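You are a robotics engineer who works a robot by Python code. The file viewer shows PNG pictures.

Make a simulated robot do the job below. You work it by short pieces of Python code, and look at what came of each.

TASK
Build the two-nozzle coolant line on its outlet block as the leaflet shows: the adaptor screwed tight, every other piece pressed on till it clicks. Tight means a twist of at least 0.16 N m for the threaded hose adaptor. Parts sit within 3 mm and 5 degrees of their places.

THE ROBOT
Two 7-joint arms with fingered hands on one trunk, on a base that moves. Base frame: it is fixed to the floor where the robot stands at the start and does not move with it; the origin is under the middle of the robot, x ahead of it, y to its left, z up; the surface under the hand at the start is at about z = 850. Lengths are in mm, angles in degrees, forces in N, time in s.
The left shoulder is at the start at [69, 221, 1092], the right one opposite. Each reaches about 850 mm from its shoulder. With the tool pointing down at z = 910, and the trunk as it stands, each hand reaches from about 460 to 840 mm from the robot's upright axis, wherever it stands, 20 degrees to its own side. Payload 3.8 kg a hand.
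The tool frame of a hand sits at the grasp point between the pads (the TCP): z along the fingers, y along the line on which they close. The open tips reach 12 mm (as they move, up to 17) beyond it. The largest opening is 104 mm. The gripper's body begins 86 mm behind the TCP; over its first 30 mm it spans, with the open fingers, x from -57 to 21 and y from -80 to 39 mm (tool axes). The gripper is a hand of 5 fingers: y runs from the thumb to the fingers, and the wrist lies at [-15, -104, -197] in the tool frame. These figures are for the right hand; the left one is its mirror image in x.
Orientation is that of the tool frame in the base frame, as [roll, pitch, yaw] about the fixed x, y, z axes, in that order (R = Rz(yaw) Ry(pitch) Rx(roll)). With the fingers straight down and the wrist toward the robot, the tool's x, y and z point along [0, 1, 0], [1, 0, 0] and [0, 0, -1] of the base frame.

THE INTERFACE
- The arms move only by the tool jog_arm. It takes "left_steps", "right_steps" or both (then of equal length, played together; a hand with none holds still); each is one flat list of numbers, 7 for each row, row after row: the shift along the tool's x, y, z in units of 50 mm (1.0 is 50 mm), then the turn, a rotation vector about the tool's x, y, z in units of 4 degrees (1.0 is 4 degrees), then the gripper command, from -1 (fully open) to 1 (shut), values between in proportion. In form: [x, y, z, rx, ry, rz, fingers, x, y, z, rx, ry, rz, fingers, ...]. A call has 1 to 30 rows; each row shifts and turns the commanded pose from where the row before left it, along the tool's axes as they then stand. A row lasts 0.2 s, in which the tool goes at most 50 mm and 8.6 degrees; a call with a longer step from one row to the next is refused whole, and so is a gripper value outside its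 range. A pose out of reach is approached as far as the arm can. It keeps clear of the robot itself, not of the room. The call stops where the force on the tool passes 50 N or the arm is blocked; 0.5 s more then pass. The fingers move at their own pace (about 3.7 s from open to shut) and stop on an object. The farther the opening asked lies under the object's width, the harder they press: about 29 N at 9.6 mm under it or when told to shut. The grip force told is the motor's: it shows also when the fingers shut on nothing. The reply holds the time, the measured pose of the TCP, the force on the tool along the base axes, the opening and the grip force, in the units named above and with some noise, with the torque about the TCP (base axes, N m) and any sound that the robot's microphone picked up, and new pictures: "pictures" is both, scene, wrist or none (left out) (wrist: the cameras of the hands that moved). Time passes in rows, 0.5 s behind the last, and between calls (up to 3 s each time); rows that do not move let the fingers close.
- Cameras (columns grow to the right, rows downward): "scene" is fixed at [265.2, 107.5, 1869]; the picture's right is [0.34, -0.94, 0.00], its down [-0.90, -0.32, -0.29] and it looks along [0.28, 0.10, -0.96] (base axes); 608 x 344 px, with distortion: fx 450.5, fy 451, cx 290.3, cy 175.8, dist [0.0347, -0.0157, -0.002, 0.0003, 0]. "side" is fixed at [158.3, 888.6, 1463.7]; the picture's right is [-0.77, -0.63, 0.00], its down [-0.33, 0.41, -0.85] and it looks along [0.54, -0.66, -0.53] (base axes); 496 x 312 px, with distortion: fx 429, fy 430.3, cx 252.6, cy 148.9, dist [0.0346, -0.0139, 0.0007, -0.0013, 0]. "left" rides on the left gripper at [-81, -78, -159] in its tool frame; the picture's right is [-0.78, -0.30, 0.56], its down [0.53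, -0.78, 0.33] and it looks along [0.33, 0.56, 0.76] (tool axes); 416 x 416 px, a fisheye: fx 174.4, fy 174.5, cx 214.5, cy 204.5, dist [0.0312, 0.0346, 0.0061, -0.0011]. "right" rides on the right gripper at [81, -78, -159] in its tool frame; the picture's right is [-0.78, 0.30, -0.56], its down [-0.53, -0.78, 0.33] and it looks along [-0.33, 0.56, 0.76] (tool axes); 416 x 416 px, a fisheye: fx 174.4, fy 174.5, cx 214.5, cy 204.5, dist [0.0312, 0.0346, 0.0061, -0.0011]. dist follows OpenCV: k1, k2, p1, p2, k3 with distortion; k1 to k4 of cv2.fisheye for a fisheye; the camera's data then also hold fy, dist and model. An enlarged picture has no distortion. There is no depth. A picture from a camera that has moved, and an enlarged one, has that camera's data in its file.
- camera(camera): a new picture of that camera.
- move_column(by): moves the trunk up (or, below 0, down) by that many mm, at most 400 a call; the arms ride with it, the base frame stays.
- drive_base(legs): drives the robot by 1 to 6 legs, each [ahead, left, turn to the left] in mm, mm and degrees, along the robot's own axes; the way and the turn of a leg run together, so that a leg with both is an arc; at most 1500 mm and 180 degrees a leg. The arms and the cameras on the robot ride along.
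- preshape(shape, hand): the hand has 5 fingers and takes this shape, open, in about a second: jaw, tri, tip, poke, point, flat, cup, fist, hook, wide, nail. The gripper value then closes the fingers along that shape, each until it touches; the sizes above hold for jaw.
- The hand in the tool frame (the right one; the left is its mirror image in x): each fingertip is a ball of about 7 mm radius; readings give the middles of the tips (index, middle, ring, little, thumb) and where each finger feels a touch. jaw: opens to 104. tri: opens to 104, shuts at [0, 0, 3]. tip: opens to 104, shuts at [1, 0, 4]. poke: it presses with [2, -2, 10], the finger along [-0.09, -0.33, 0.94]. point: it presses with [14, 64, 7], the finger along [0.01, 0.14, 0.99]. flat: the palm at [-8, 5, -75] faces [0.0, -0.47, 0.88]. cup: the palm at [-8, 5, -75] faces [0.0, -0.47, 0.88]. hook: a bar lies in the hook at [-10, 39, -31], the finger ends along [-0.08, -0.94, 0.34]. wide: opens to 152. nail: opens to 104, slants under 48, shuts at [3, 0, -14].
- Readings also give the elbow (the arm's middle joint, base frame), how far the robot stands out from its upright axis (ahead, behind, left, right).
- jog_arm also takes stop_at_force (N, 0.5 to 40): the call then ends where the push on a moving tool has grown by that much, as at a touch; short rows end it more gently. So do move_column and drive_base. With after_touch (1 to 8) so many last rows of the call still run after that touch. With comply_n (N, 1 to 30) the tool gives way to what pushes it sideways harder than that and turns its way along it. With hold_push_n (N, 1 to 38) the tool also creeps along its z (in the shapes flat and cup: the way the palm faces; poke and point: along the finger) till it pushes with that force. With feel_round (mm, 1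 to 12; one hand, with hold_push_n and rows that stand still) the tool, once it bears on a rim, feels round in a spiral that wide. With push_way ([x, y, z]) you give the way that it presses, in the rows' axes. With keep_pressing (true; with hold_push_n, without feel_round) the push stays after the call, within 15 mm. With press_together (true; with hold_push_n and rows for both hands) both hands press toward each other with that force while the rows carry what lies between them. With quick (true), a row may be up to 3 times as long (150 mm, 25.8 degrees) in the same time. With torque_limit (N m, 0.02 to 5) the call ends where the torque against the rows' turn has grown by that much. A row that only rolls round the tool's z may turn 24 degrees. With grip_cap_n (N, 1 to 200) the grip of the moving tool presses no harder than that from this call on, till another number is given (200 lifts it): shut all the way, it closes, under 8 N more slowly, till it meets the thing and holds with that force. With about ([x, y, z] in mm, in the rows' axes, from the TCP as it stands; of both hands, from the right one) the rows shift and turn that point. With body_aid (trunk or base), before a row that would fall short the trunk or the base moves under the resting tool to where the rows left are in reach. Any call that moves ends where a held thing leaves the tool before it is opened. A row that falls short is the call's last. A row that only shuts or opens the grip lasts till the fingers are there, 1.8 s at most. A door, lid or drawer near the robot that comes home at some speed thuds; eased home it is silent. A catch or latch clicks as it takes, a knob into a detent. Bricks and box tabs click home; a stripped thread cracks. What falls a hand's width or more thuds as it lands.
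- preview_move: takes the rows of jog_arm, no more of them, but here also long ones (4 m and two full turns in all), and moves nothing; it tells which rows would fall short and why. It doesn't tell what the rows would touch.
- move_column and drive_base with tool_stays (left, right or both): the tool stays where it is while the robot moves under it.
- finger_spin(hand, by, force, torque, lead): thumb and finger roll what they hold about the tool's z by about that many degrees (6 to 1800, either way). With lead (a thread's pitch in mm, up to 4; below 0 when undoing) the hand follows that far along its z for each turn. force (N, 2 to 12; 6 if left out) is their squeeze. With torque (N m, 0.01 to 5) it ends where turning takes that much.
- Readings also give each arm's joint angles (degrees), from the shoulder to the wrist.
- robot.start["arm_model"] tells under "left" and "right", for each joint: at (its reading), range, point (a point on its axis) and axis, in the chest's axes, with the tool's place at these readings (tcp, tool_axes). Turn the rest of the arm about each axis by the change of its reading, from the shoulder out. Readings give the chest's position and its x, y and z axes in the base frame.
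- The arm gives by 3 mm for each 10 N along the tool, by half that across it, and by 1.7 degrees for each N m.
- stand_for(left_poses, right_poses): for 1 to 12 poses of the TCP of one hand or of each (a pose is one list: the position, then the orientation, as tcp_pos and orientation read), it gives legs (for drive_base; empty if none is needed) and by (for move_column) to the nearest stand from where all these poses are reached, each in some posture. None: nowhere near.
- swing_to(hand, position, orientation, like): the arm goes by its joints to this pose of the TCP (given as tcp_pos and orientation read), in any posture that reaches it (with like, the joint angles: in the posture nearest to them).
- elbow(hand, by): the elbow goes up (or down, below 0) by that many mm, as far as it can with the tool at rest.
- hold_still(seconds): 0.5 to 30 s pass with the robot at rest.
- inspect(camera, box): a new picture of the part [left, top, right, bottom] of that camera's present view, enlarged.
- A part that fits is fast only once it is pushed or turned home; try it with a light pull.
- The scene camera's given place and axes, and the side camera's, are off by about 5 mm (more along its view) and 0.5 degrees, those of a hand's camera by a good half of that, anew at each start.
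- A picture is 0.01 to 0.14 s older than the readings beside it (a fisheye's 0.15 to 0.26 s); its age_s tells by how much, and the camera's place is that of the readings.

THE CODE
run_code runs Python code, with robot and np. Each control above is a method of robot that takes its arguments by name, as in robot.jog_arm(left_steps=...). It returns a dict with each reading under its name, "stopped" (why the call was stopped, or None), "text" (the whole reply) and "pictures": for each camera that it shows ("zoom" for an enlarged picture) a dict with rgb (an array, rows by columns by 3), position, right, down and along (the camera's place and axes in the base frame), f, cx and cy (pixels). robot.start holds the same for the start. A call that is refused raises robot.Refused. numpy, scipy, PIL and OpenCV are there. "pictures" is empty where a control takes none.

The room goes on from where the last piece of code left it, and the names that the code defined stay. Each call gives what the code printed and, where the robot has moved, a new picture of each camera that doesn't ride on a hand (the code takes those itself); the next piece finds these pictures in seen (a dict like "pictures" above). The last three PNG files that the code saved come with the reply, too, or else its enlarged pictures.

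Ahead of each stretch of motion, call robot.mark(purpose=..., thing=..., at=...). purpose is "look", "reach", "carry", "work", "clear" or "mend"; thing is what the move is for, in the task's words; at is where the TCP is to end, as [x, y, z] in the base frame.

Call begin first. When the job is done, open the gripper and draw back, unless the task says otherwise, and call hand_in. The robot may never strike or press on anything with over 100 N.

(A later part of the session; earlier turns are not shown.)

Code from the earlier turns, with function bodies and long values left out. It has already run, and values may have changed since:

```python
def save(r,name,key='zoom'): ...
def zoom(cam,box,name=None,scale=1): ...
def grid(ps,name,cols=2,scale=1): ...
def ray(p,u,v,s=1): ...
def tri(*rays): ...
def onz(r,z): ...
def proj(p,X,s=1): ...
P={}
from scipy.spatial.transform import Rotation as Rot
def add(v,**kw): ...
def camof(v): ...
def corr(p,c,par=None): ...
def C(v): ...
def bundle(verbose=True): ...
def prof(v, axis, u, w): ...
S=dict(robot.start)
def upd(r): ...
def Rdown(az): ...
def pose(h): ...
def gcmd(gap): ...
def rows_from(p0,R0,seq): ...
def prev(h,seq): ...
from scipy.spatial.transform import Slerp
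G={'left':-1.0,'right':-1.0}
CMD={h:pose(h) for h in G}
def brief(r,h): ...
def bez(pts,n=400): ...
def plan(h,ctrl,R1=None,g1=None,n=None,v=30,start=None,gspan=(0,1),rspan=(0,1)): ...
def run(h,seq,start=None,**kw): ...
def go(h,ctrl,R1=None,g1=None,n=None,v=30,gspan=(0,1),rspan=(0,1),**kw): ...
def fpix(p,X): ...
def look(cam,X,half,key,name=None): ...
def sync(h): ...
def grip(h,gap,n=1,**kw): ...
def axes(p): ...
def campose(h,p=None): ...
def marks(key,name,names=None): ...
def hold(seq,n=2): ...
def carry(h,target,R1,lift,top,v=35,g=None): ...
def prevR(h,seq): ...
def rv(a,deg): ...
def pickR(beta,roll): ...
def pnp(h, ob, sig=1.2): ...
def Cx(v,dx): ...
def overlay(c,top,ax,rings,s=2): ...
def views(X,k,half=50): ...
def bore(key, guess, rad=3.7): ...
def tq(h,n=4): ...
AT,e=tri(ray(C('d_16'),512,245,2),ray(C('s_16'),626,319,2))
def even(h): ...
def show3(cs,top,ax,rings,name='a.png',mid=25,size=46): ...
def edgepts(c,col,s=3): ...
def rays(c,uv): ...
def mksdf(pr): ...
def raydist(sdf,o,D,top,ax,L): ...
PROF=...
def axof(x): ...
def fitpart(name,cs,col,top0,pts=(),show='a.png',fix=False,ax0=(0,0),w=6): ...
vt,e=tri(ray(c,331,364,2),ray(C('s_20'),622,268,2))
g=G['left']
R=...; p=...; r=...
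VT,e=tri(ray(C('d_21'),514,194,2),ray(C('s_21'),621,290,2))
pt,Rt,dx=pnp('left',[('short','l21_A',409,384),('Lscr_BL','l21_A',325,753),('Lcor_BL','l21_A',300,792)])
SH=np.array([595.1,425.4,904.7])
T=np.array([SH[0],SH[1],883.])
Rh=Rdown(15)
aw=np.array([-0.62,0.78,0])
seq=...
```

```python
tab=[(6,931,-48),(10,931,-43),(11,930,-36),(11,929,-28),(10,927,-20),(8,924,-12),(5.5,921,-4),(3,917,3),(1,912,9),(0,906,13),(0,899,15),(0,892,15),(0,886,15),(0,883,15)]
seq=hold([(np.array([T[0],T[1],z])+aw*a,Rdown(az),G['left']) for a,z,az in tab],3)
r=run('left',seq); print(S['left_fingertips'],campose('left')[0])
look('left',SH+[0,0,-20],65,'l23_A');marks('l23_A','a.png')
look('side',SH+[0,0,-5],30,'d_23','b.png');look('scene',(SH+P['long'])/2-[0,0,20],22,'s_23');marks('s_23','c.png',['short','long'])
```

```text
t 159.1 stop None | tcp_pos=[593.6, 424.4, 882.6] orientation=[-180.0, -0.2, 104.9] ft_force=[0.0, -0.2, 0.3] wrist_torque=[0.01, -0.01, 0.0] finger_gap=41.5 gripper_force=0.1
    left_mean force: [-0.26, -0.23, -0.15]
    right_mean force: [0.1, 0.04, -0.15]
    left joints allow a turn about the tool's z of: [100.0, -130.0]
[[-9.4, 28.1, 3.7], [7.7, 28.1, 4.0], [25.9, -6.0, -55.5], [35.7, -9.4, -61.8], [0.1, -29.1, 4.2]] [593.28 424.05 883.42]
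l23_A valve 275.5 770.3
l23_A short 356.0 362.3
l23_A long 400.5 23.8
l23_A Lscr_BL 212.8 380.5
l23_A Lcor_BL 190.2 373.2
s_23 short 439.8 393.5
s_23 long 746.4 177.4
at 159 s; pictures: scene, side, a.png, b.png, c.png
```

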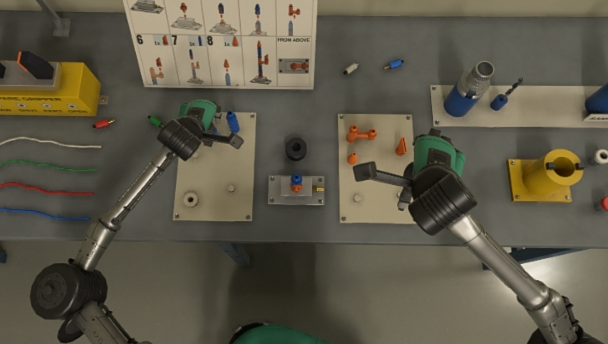

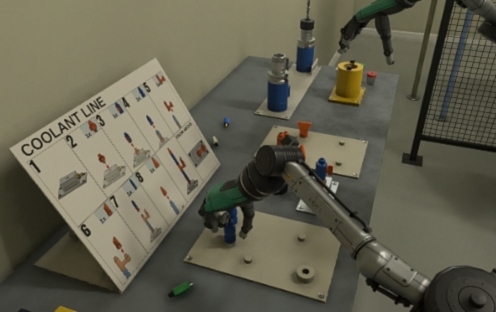

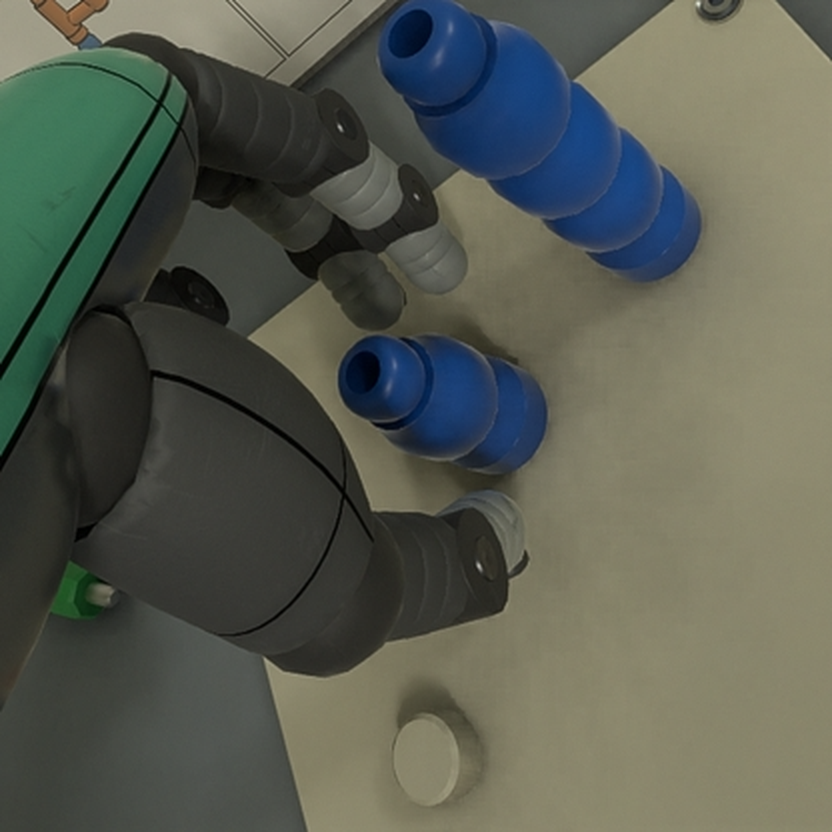

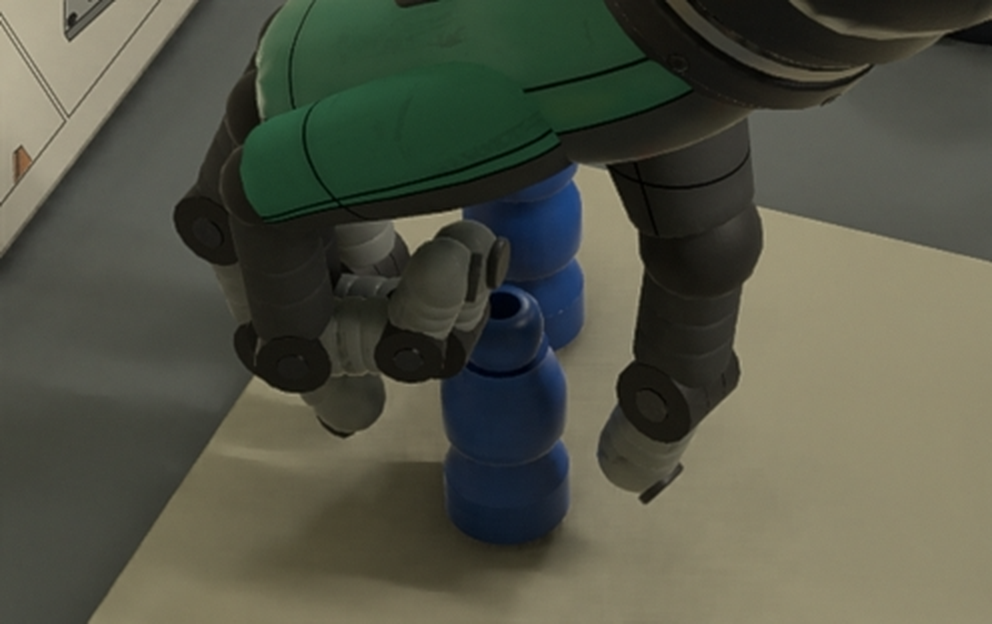

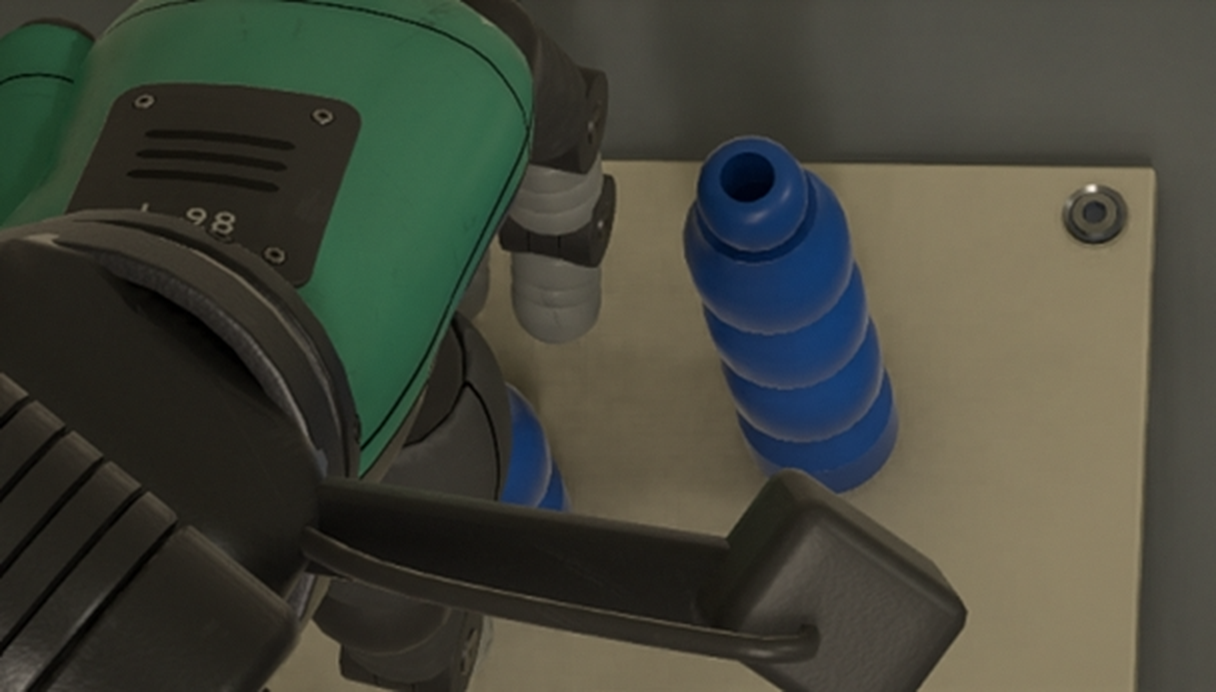

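```python
pt,Rt,dx=pnp('left',[(SH,'l23_A',364,372),('long','l23_A',410,33)]);print(pt,Rt.inv().apply(SH-pt))
CMD['left']=(pt,Rh); q=T-Rh.apply([0,0.7,0])
r=run('left',[(q,Rh,gcmd(36))]+[(q,Rh,1.0)]*3); print(S['left_fingertips'])
def lifted(h,target,R1,lift,top,v=38):
    # straight up by lift, then on in one curve
    p,R=CMD[h]; t=np.array(target,float); q=p+[0,0,lift]
    c=np.r_[np.linspace(p,q,100)[:-1],bez([q,(q[0],q[1],top),(q[0],q[1],top),(t[0],t[1],top),(t[0],t[1],top),t])]
    s=np.r_[0,np.cumsum(np.linalg.norm(np.diff(c,axis=0),axis=1))]+np.linspace(0,1e-6,len(c))
    ang=np.degrees((R.inv()*R1).magnitude()); n=int(max(np.ceil(1.5*s[-1]/v),np.ceil(1.5*ang/7.8*s[-1]/(s[-1]-lift)))); sl=Slerp([0,1],Rot.concatenate([R,R1])); seq=[]
    for i in range(1,n+1):
        x=i/n; d=x*x*(3-2*x)*s[-1]
        seq.append((np.array([np.interp(d,s,c[:,k]) for k in range(3)]),sl(float(np.clip((d-lift)/(s[-1]-lift),0,1))),G[h]))
    return seq
if even('left'):
    Rh2=Rdown(-45); T=np.array([VT[0],VT[1],988.5])-Rh2.apply([0,0.7,0])
    robot.mark(purpose='carry',thing='short hose',at=T.tolist())
    r=run('left',hold(lifted('left',T,Rh2,75,1015),3)); print(S['left_fingertips'],campose('left')[0])
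    views(VT+[0,0,10],24,62); look('side',VT+[0,0,18],24,'d_24','b.png')
```

```text
shift [ 2.    1.16  0.44  0.01 -0.01  0.  ] res [-0.  -0.5 -0.1  0.3]
[595.28 425.21 883.85] [  0.35  -0.11 -20.85]
t 161.6 stop None | tcp_pos=[594.3, 423.9, 883.1] orientation=[-180.0, -0.2, 104.9] ft_force=[0.1, 0.1, -0.2] wrist_torque=[-0.02, 0.01, 0.01] finger_gap=13.6 gripper_force=24.1
    left_mean force: [0.03, -0.05, 0.17]
    left_touch: [[-5.8, 7.5, 3.3], [5.8, 9.4, 4.4], -, -, [1.2, -13.4, 1.8]]
    right_mean force: [0.17, -0.3, 0.17]
    left joints allow a turn about the tool's z of: [100.0, -130.0]
[[-8.6, 11.1, 3.8], [7.7, 12.9, 4.0], [25.0, -7.1, -64.1], [35.8, -6.8, -69.1], [-0.4, -17.7, 2.4]]
t 165.5 stop None | tcp_pos=[535.8, 192.7, 987.6] orientation=[-179.8, 0.1, 45.3] ft_force=[0.4, 0.3, 0.6] wrist_torque=[-0.02, 0.02, 0.02] finger_gap=8.7 gripper_force=28.1
    left_mean force: [-0.22, 0.06, -0.26]
    left_touch: [[-4.7, 5.0, 1.2], [9.9, 20.3, 7.6], -, -, [0.3, -0.1, 0.4]]
    right_mean force: [-0.21, -0.34, -0.17]
    left joints allow a turn about the tool's z of: [150.0, -190.0]
[[-8.5, 0.7, 1.2], [11.6, 23.3, 8.1], [25.1, -3.9, -66.4], [36.9, -5.6, -70.9], [1.2, -4.5, -1.1]] [533.16 192.78 987.13]
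l24_A hole 556.2 433.4
l24_A blk_FL 641.1 580.0
l24_A blk_BL 479.7 565.9
l24_A blk_BR 486.9 309.6
l24_A blk_FR 634.0 300.2
at 166 s; pictures: scene, side, a.png, c.png, b.png
```

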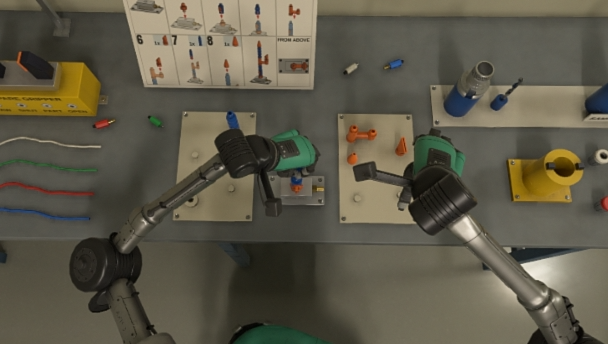

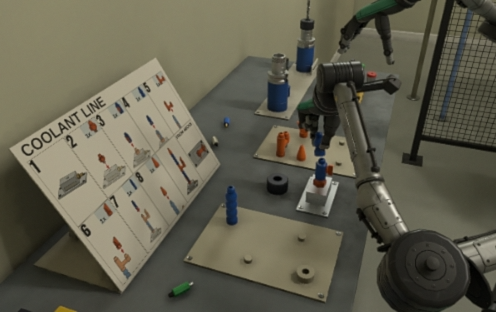

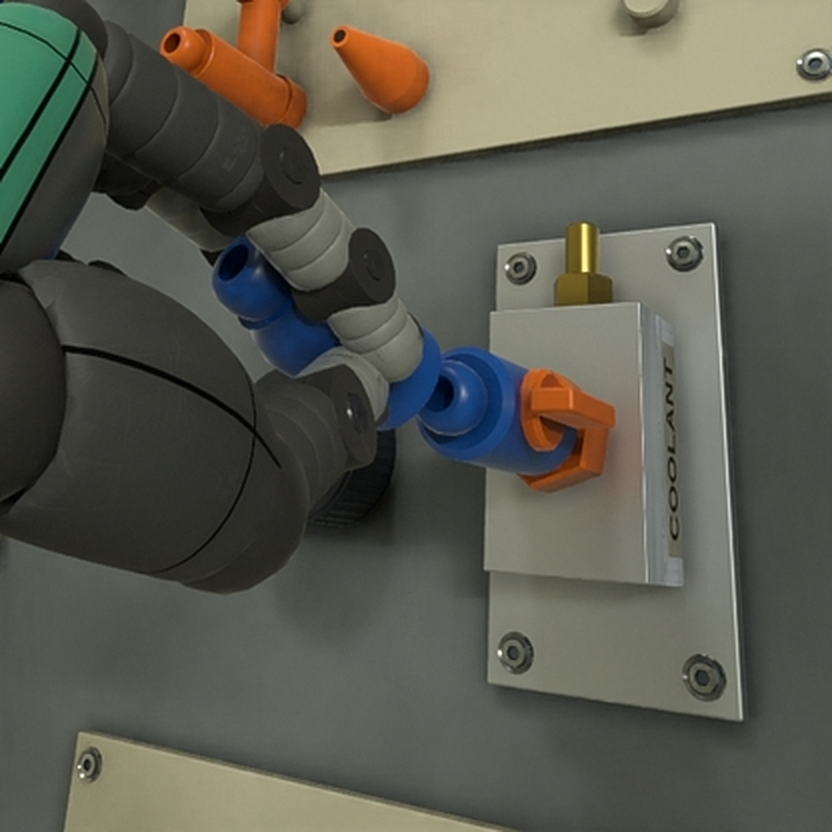

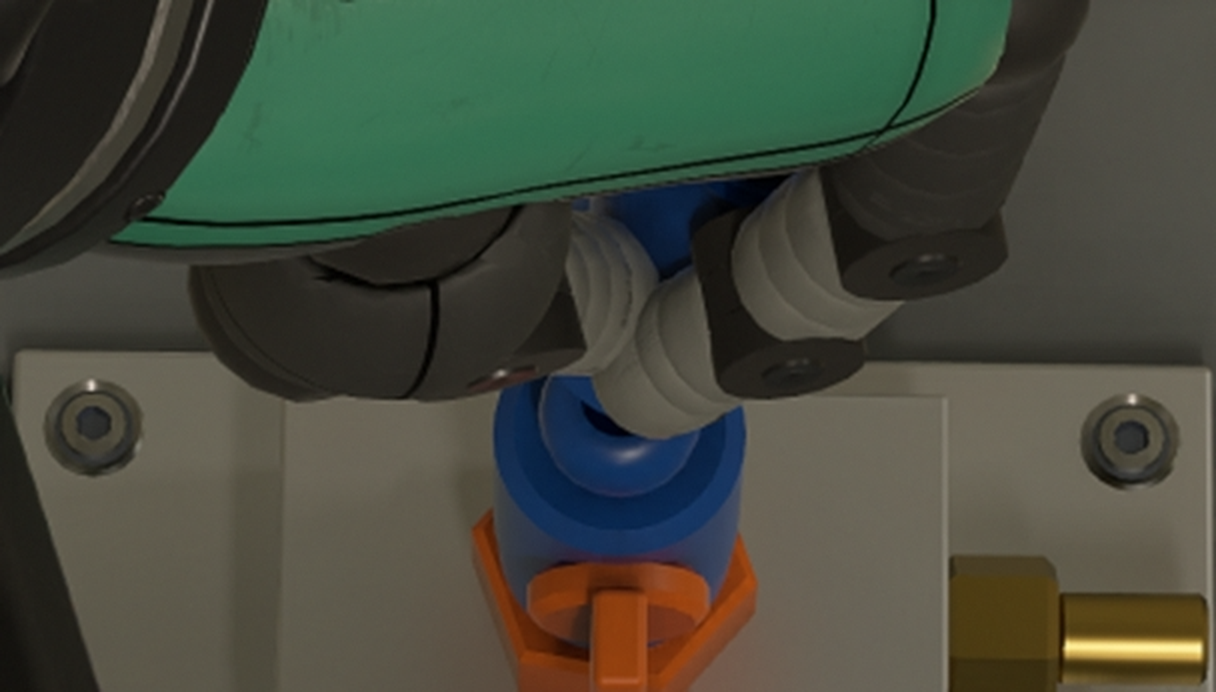

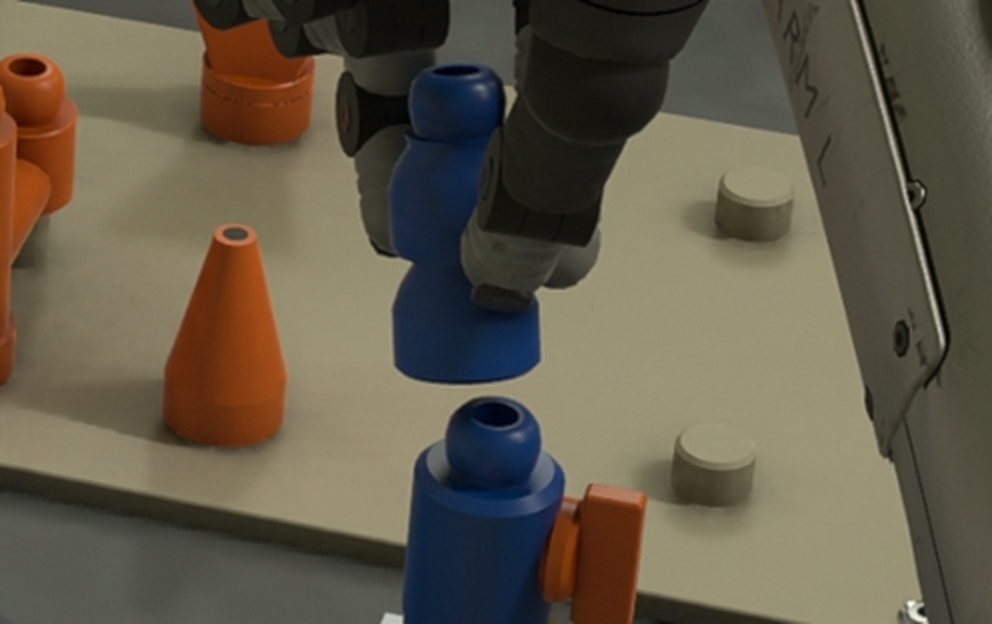

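```python
BALL=[(0,4.8),(1.5,6.6),(3.5,7.6),(5.5,7.8),(8,7.4),(10.5,6.4)]
def link(d,last): return [(d,8.2),(d+5,10.6),(d+10,12)]+([(d+19,12),(d+19.6,11.6)] if last else [(d+14,11.9),(d+18,11.2),(d+19.9,10.3)])
PROF['short']=BALL+link(10.6,0)+link(30.6,1); PROF['long']=BALL+link(10.6,0)+link(30.6,0)+link(50.6,0)+link(70.6,1)
pt,Rt,dx=pnp('left',[('blk_FL','l24_A',646,583),('blk_FR','l24_A',639,303),('blk_BL','l24_A',484,569),('blk_BR','l24_A',490,311),('bscr_FR','l24_A',683,252),('bscr_BL','l24_A',513,652),('bscr_FL','l24_A',702,677),('bscr_BR','l24_A',519,267)]);print(pt)
c=Cx('l24_A',dx)
st,e=tri(ray(c,232,261,2),ray(C('d_24'),457,70,2)); print(st-VT,e)
o,d=ray(C('d_24'),467.5,362,2); b=(o-st)@d; t=-b-np.sqrt(b*b-(o-st)@(o-st)+50.0**2); sb=o+t*d; print(sb-VT,(st-sb)/50)
look('right',VT+[0,0,25],16,'r0_24','b.png')
st,ax,sb=fitpart('short',[c,C('d_24')],'b',st,[ray(c,232,261,2),ray(C('d_24'),457,70,2)],ax0=(15,-13)); print(sb-VT,np.degrees(np.arccos(ax[2])))
```

```text
shift [ 1.22 -0.16  0.31  0.   -0.01  0.01] res [ 0.5 -0.1 -0.2 -0.8  0.3 -0.5  1.   0.5  0.   0.6 -1.   0.1 -0.3  0.3 -0.5 -0.1]
[534.38 192.63 987.43]
[ 18.75 -10.15  54.31] [0.01, 0.01]
[-4.93 19.99 22.2 ] [ 0.47 -0.6   0.64]
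short top [ 553.6   182.54 1007.14] lean x,y [ 15.87 -11.24] bottom [540.44 191.87 959.61] [(83, 0.3), (236, 0.27)]
[ 5.64 -0.89  6.72] 18.74565986334247
at 166 s; pictures: b.png, a.png
```

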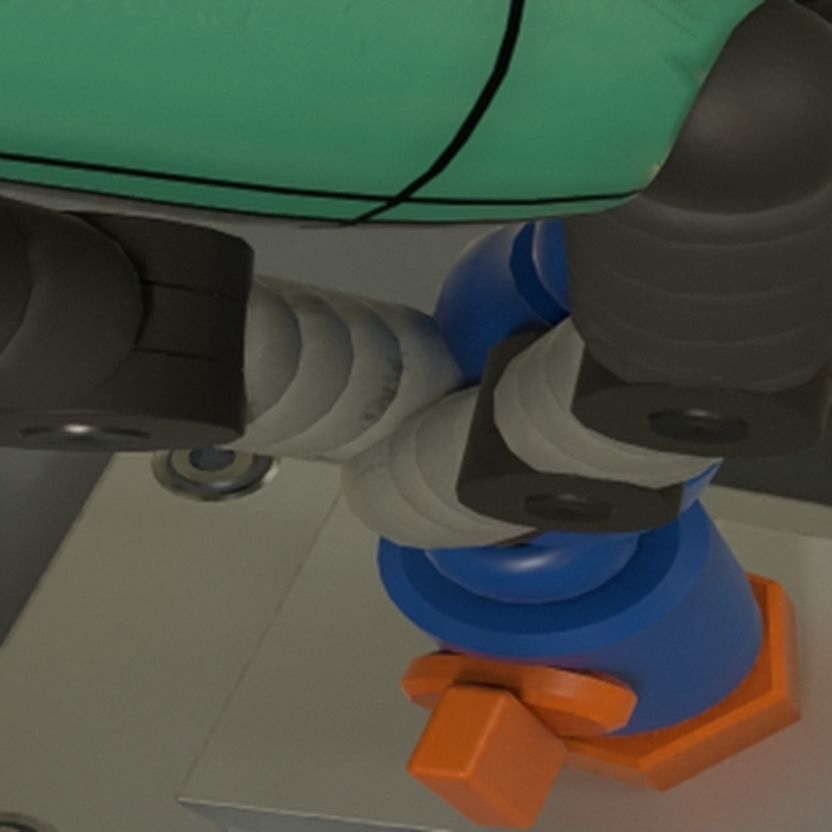

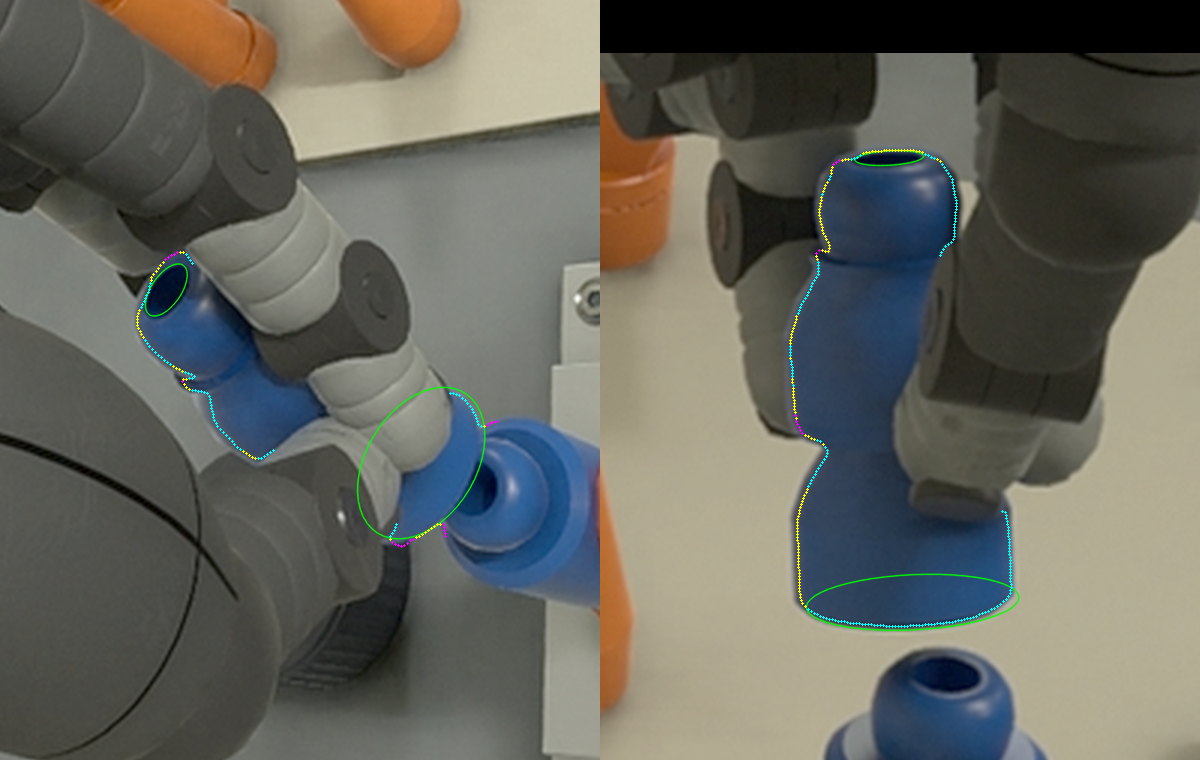

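```python
sb=VT+[6.3,-0.1,7.0]; ax=(st-sb)/np.linalg.norm(st-sb)
def square(h,pt,bot,ax,goal,yaw=0):
    w=np.cross(ax,[0,0,1]); D=rv([0,0,1],yaw)*Rot.from_rotvec(w/max(1e-9,np.linalg.norm(w))*np.arccos(min(1,ax[2])))
    return np.array(goal)+D.apply(pt-bot),D*CMD[h][1]
CMD['left']=(pt,CMD['left'][1])
T,R1=square('left',pt,sb,ax,VT+[0,0,4.5]); print(T)
robot.mark(purpose='mend',thing='short hose',at=T.tolist())
r=run('left',hold(plan('left',[T],R1,n=5),3),grip_cap_n=18); print(S['left_fingertips'],campose('left')[0])
views(VT+[0,0,10],25,62); look('side',VT+[0,0,18],24,'d_25','b.png');
```

```text
[521.4  198.13 981.79]
t 167.6 stop None | tcp_pos=[519.6, 197.4, 982.8] orientation=[161.7, -2.0, 45.3] ft_force=[0.9, -1.0, -0.5] wrist_torque=[-0.03, 0.03, 0.01] finger_gap=6.6 gripper_force=17.8
    left_mean force: [-0.28, -0.07, 0.2]
    left_touch: [[-6.1, 4.6, 4.5], [11.4, 20.2, 6.8], -, -, [-1.3, -0.5, 1.5]]
    right_mean force: [-0.25, 0.11, -0.16]
    left joints allow a turn about the tool's z of: [170.0, -160.0]
[[-9.5, 2.1, 2.4], [14.6, 22.9, 8.5], [25.1, -3.9, -66.4], [36.9, -5.6, -70.9], [0.3, -3.8, 0.0]] [519.84 200.59 982.58]
l25_A hole 607.0 525.5
l25_A blk_FL 676.4 679.7
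l25_A blk_BL 514.9 663.6
l25_A blk_BR 555.2 405.3
l25_A blk_FR 697.8 391.1
at 168 s; pictures: scene, side, a.png, c.png, b.png
```

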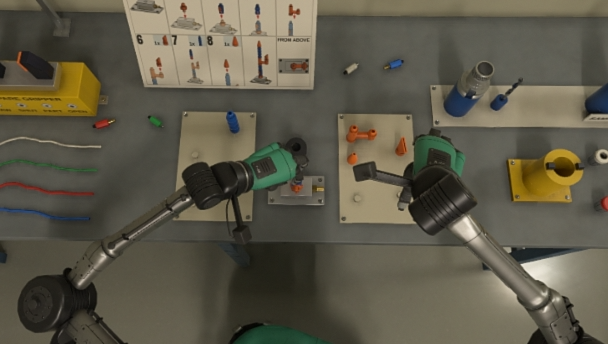

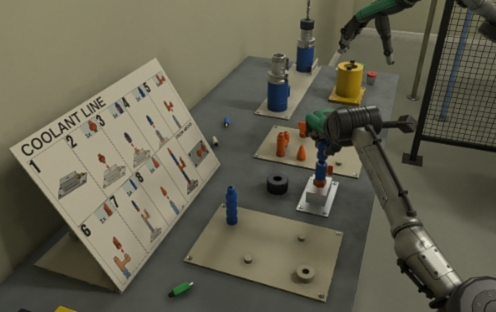

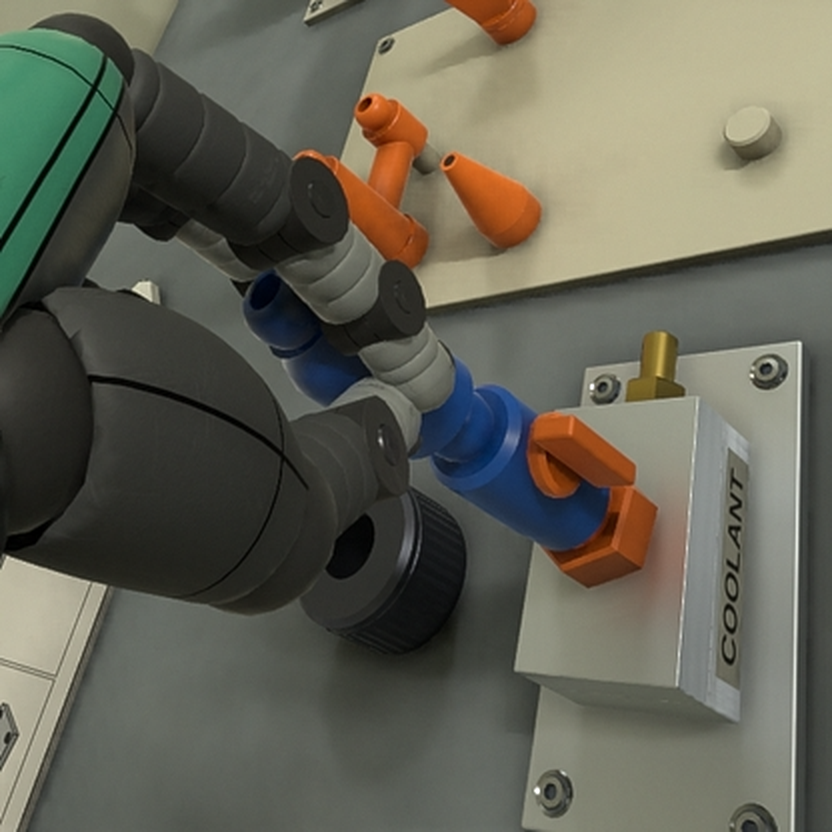

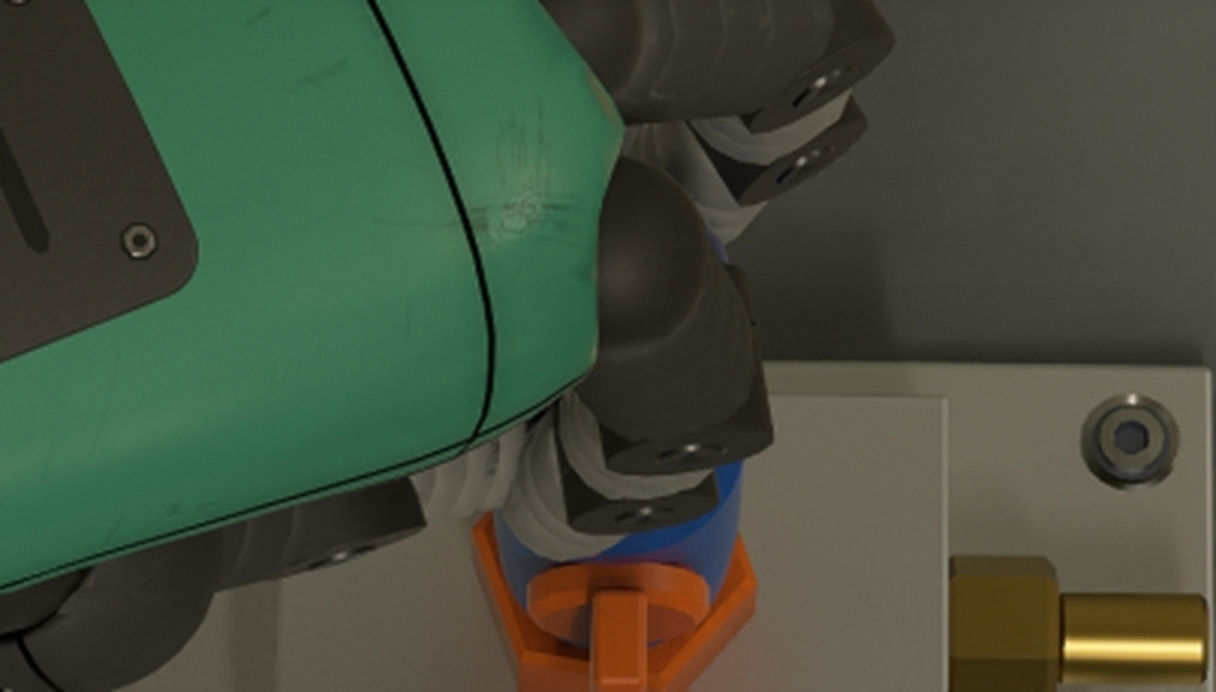

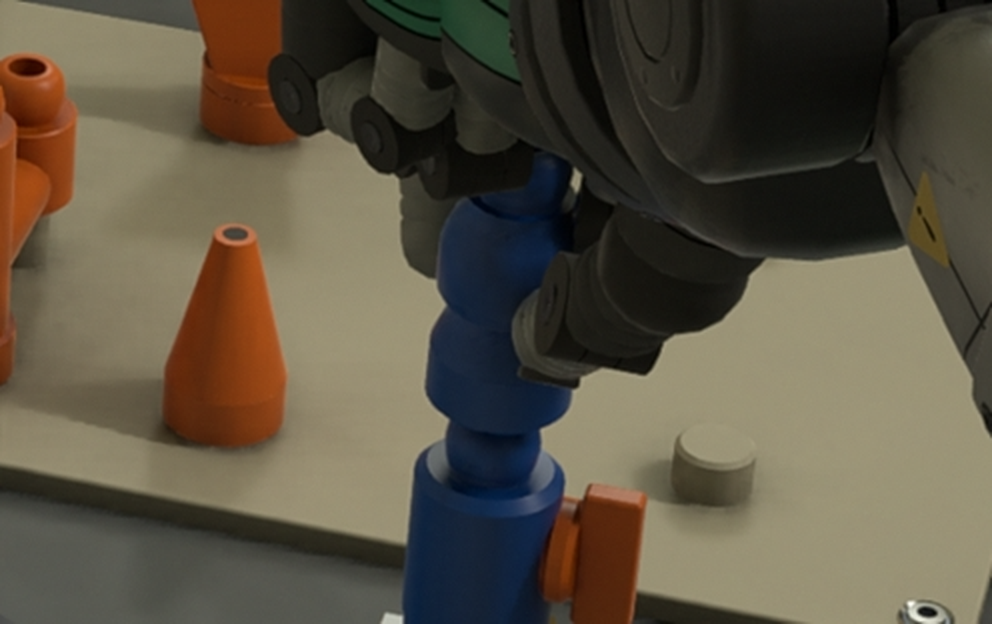

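```python
pt,Rt,dx=pnp('left',[('blk_FL','l25_A',677,687),('blk_FR','l25_A',698,397),('blk_BL','l25_A',514,670),('bscr_FR','l25_A',766,369),('bscr_BL','l25_A',550,791),('bscr_BR','l25_A',602,387)]);print(pt)
c=Cx('l25_A',dx)
st,ax,sb=fitpart('short',[c,C('d_25')],'b',VT+[-1,0,55],[ray(c,264,291,2)]); print(st-VT,sb-VT,np.degrees(np.arccos(ax[2])))
print(proj(c,VT-[0,0,11.3],2))
show3([c,C('d_25')],VT+[0,0,55],[0,0,1],[(0,3.7),(10.6,8.2),(40.6,12),(49.6,12),(66.2,10.4)],'b.png',mid=35,size=40)
```

```text
shift [ 0.61 -1.26  0.09  0.01 -0.    0.  ] res [-0.1 -0.2  0.3 -0.7  0.8 -0.1 -0.3  0.7 -0.6  0.2 -0.1 -0. ]
[520.45 199.33 982.67]
short top [ 534.91  193.29 1006.45] lean x,y [0.86 2.04] bottom [534.15 191.5  956.29] [(57, 0.31), (115, 0.32)]
[ 0.11  0.54 53.56] [-0.65 -1.25  3.4 ] 2.2167811221101594
[472.01 434.26]
at 168 s; pictures: a.png, b.png
```

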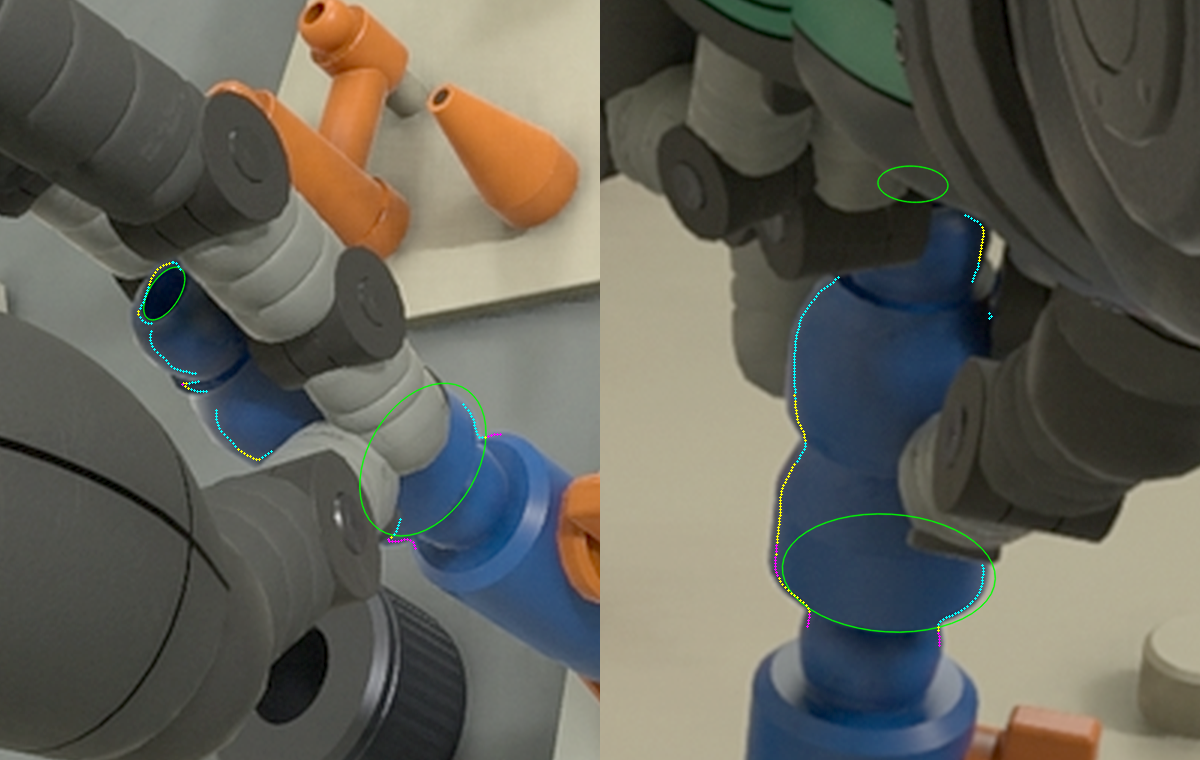

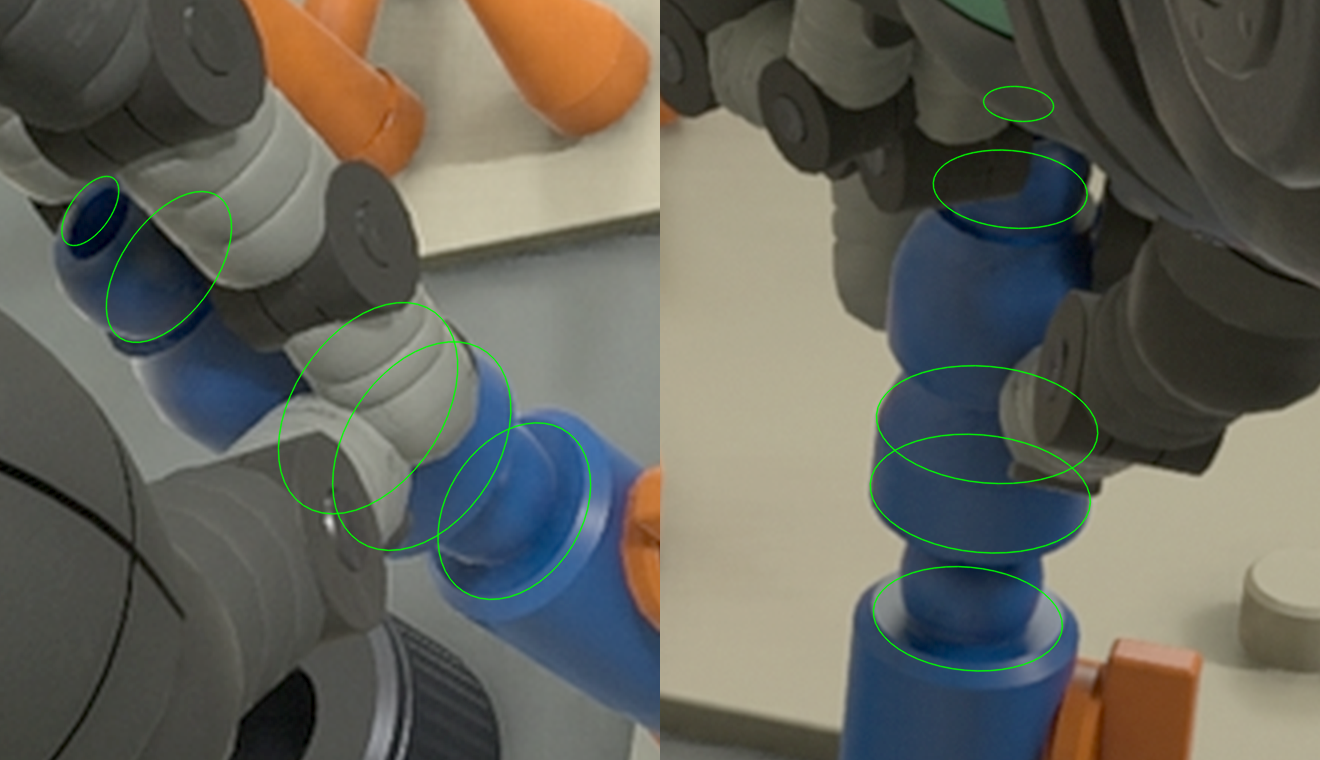

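```python
def press(h,q,R1,gap,over=5.5,stop=14):
    g=G[h]; zs=list(np.linspace(0,gap,max(2,int(np.ceil(gap/2.2)))+1)[1:])+list(np.linspace(gap,gap+10+over,int((10+over)/1.3)+1)[1:])
    return run(h,hold([(q-[0,0,z],R1,g) for z in zs],1),stop_at_force=stop)
p,R=CMD['left']
robot.mark(purpose='work',thing='short hose',at=(p-[0,0,14]).tolist())
r=press('left',p+[0.3,-0.4,0],R,4); print(S['left_fingertips'],campose('left')[0])
views(VT+[0,0,10],26,62); look('side',VT+[0,0,18],24,'d_26','b.png');
```

```text
t 170.5 stop None | tcp_pos=[520.9, 198.6, 968.1] orientation=[160.9, -2.1, 45.5] ft_force=[0.1, 0.0, 9.0] wrist_torque=[-0.07, 0.05, 0.1] finger_gap=7.7 gripper_force=17.7
    left_touch: [[-6.9, 5.6, 5.5], [8.8, 22.2, 7.4], -, -, [0.8, 0.2, 0.9]]
    left joints allow a turn about the tool's z of: [170.0, -160.0]
    heard: snap
[[-8.0, 0.7, 1.5], [9.0, 25.0, 8.6], [25.1, -3.9, -66.4], [36.9, -5.6, -70.9], [1.4, -4.8, 0.1]] [521.05 197.7  967.45]
l26_A hole 634.8 541.5
l26_A blk_FL 701.6 703.0
l26_A blk_BL 536.5 685.9
l26_A blk_BR 585.6 417.1
l26_A blk_FR 731.4 401.3
at 171 s; pictures: scene, side, a.png, c.png, b.png
```

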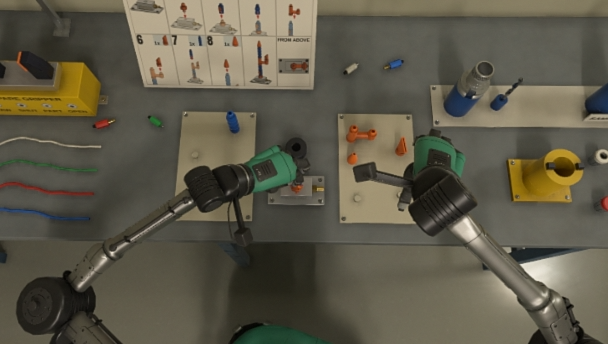

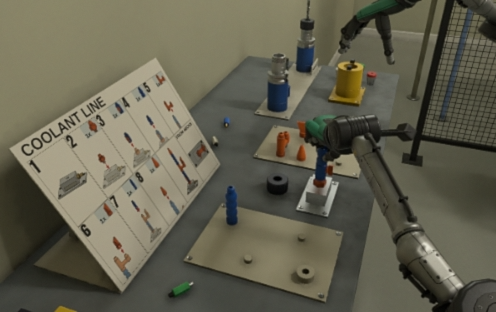

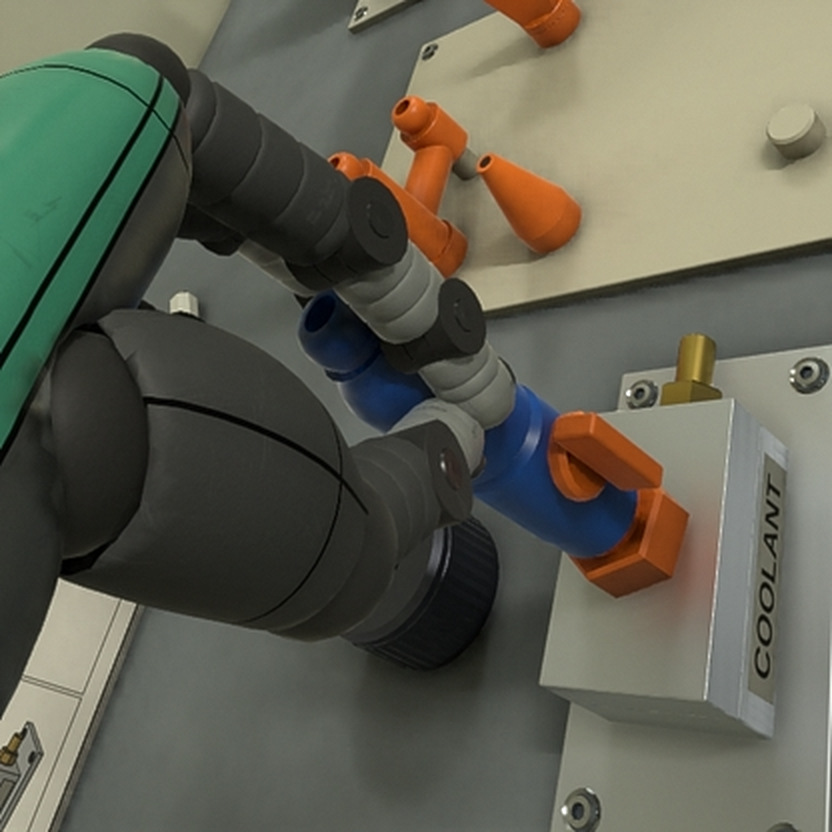

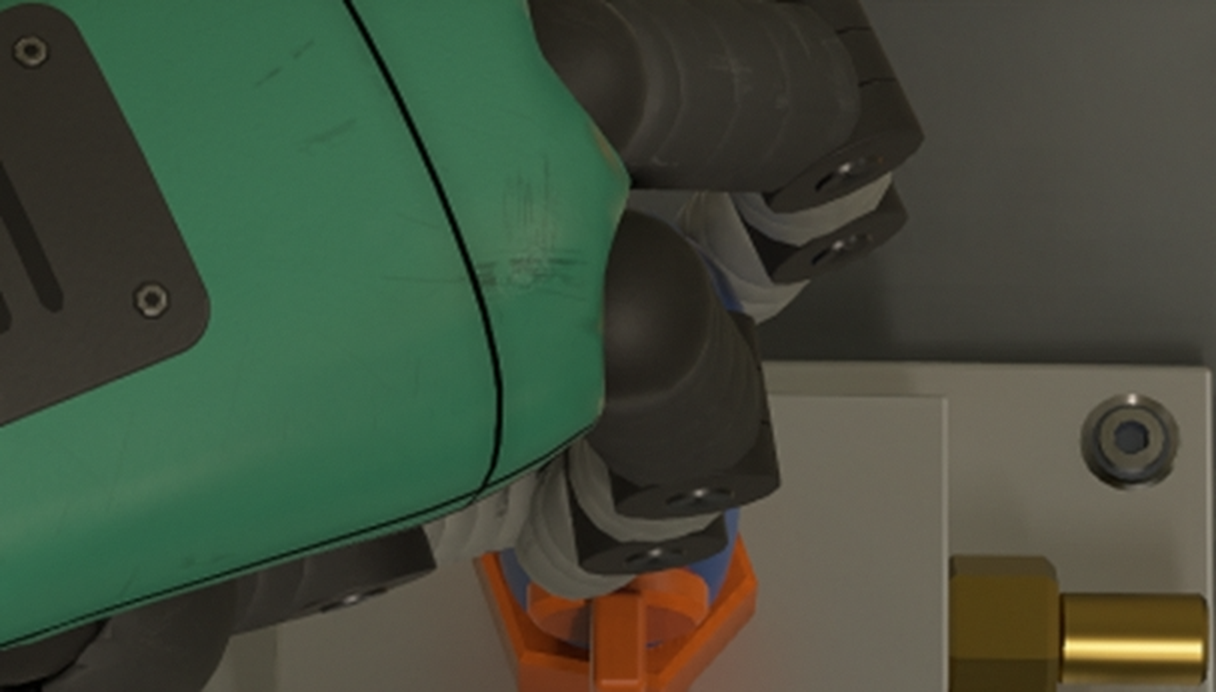

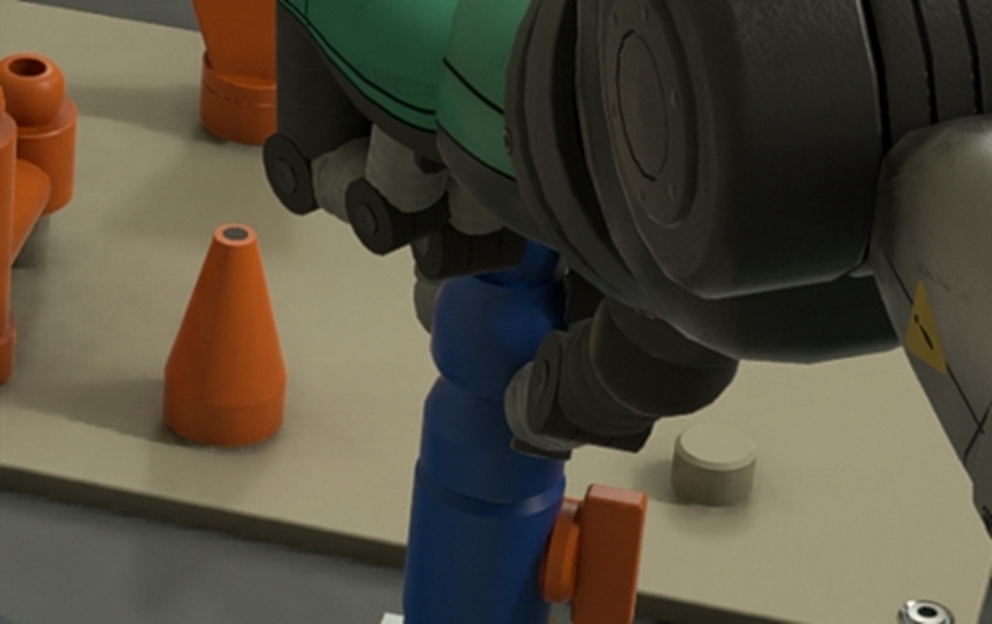

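```python
p,R=CMD['left']; g=G['left']
r=run('left',hold([(p+[0,0,z],R,g) for z in (2.5,5,7,8.5)],2))
if r['left_mean force'][2]<-1.5 and r['left_tcp_pos'][2]<971.5:
    robot.mark(purpose='clear',thing='short hose',at=[523,190,1020])
    p,R=CMD['left']; g=gcmd(52); ex=R.apply([1,0,0]); ey=np.cross(ex,[0,0,1])
    tab=[(0.3,0,2.5),(1.5,0,3),(3,0.3,3),(4,1,3),(4,2,3),(4,3.5,3),(3.5,5,3),(2.5,7,3),(1,9,3),(0,10.5,3)]
    r=run('left',[(p-ex*a+ey*b-[0,0,z],R,g) for a,b,z in tab]); print(S['left_fingertips'],ey)
    views(VT+[0,0,10],27,62); look('side',VT+[0,0,18],24,'d_27','b.png');
```

```text
t 171.8 stop None | tcp_pos=[521.5, 198.4, 968.2] orientation=[161.5, -1.9, 45.3] ft_force=[0.5, -2.2, -4.5] wrist_torque=[0.02, 0.09, 0.02] finger_gap=7.0 gripper_force=18.4
    left_mean force: [0.42, -2.68, -3.97]
    left_touch: [[-6.1, 4.3, 6.4], [8.2, 22.8, 7.6], -, -, [-0.6, 0.4, 0.9]]
    right_mean force: [-0.46, -0.27, -0.61]
    left joints allow a turn about the tool's z of: [170.0, -160.0]
t 174.3 stop None | tcp_pos=[528.4, 191.0, 968.1] orientation=[161.3, -2.1, 45.3] ft_force=[0.8, -0.1, 0.1] wrist_torque=[0.0, -0.03, 0.02] finger_gap=51.7 gripper_force=0.1
    left joints allow a turn about the tool's z of: [170.0, -160.0]
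[[-9.8, 33.3, 4.1], [9.3, 33.1, 4.0], [25.4, -7.7, -55.4], [35.9, -8.8, -61.8], [-0.2, -34.2, 3.3]] [ 0.71 -0.7   0.  ]
l27_A hole 633.5 529.7
l27_A blk_FL 705.3 700.4
l27_A blk_BL 534.7 677.5
l27_A blk_BR 581.0 399.2
l27_A blk_FR 730.6 386.3
at 174 s; pictures: scene, side, a.png, c.png, b.png
```

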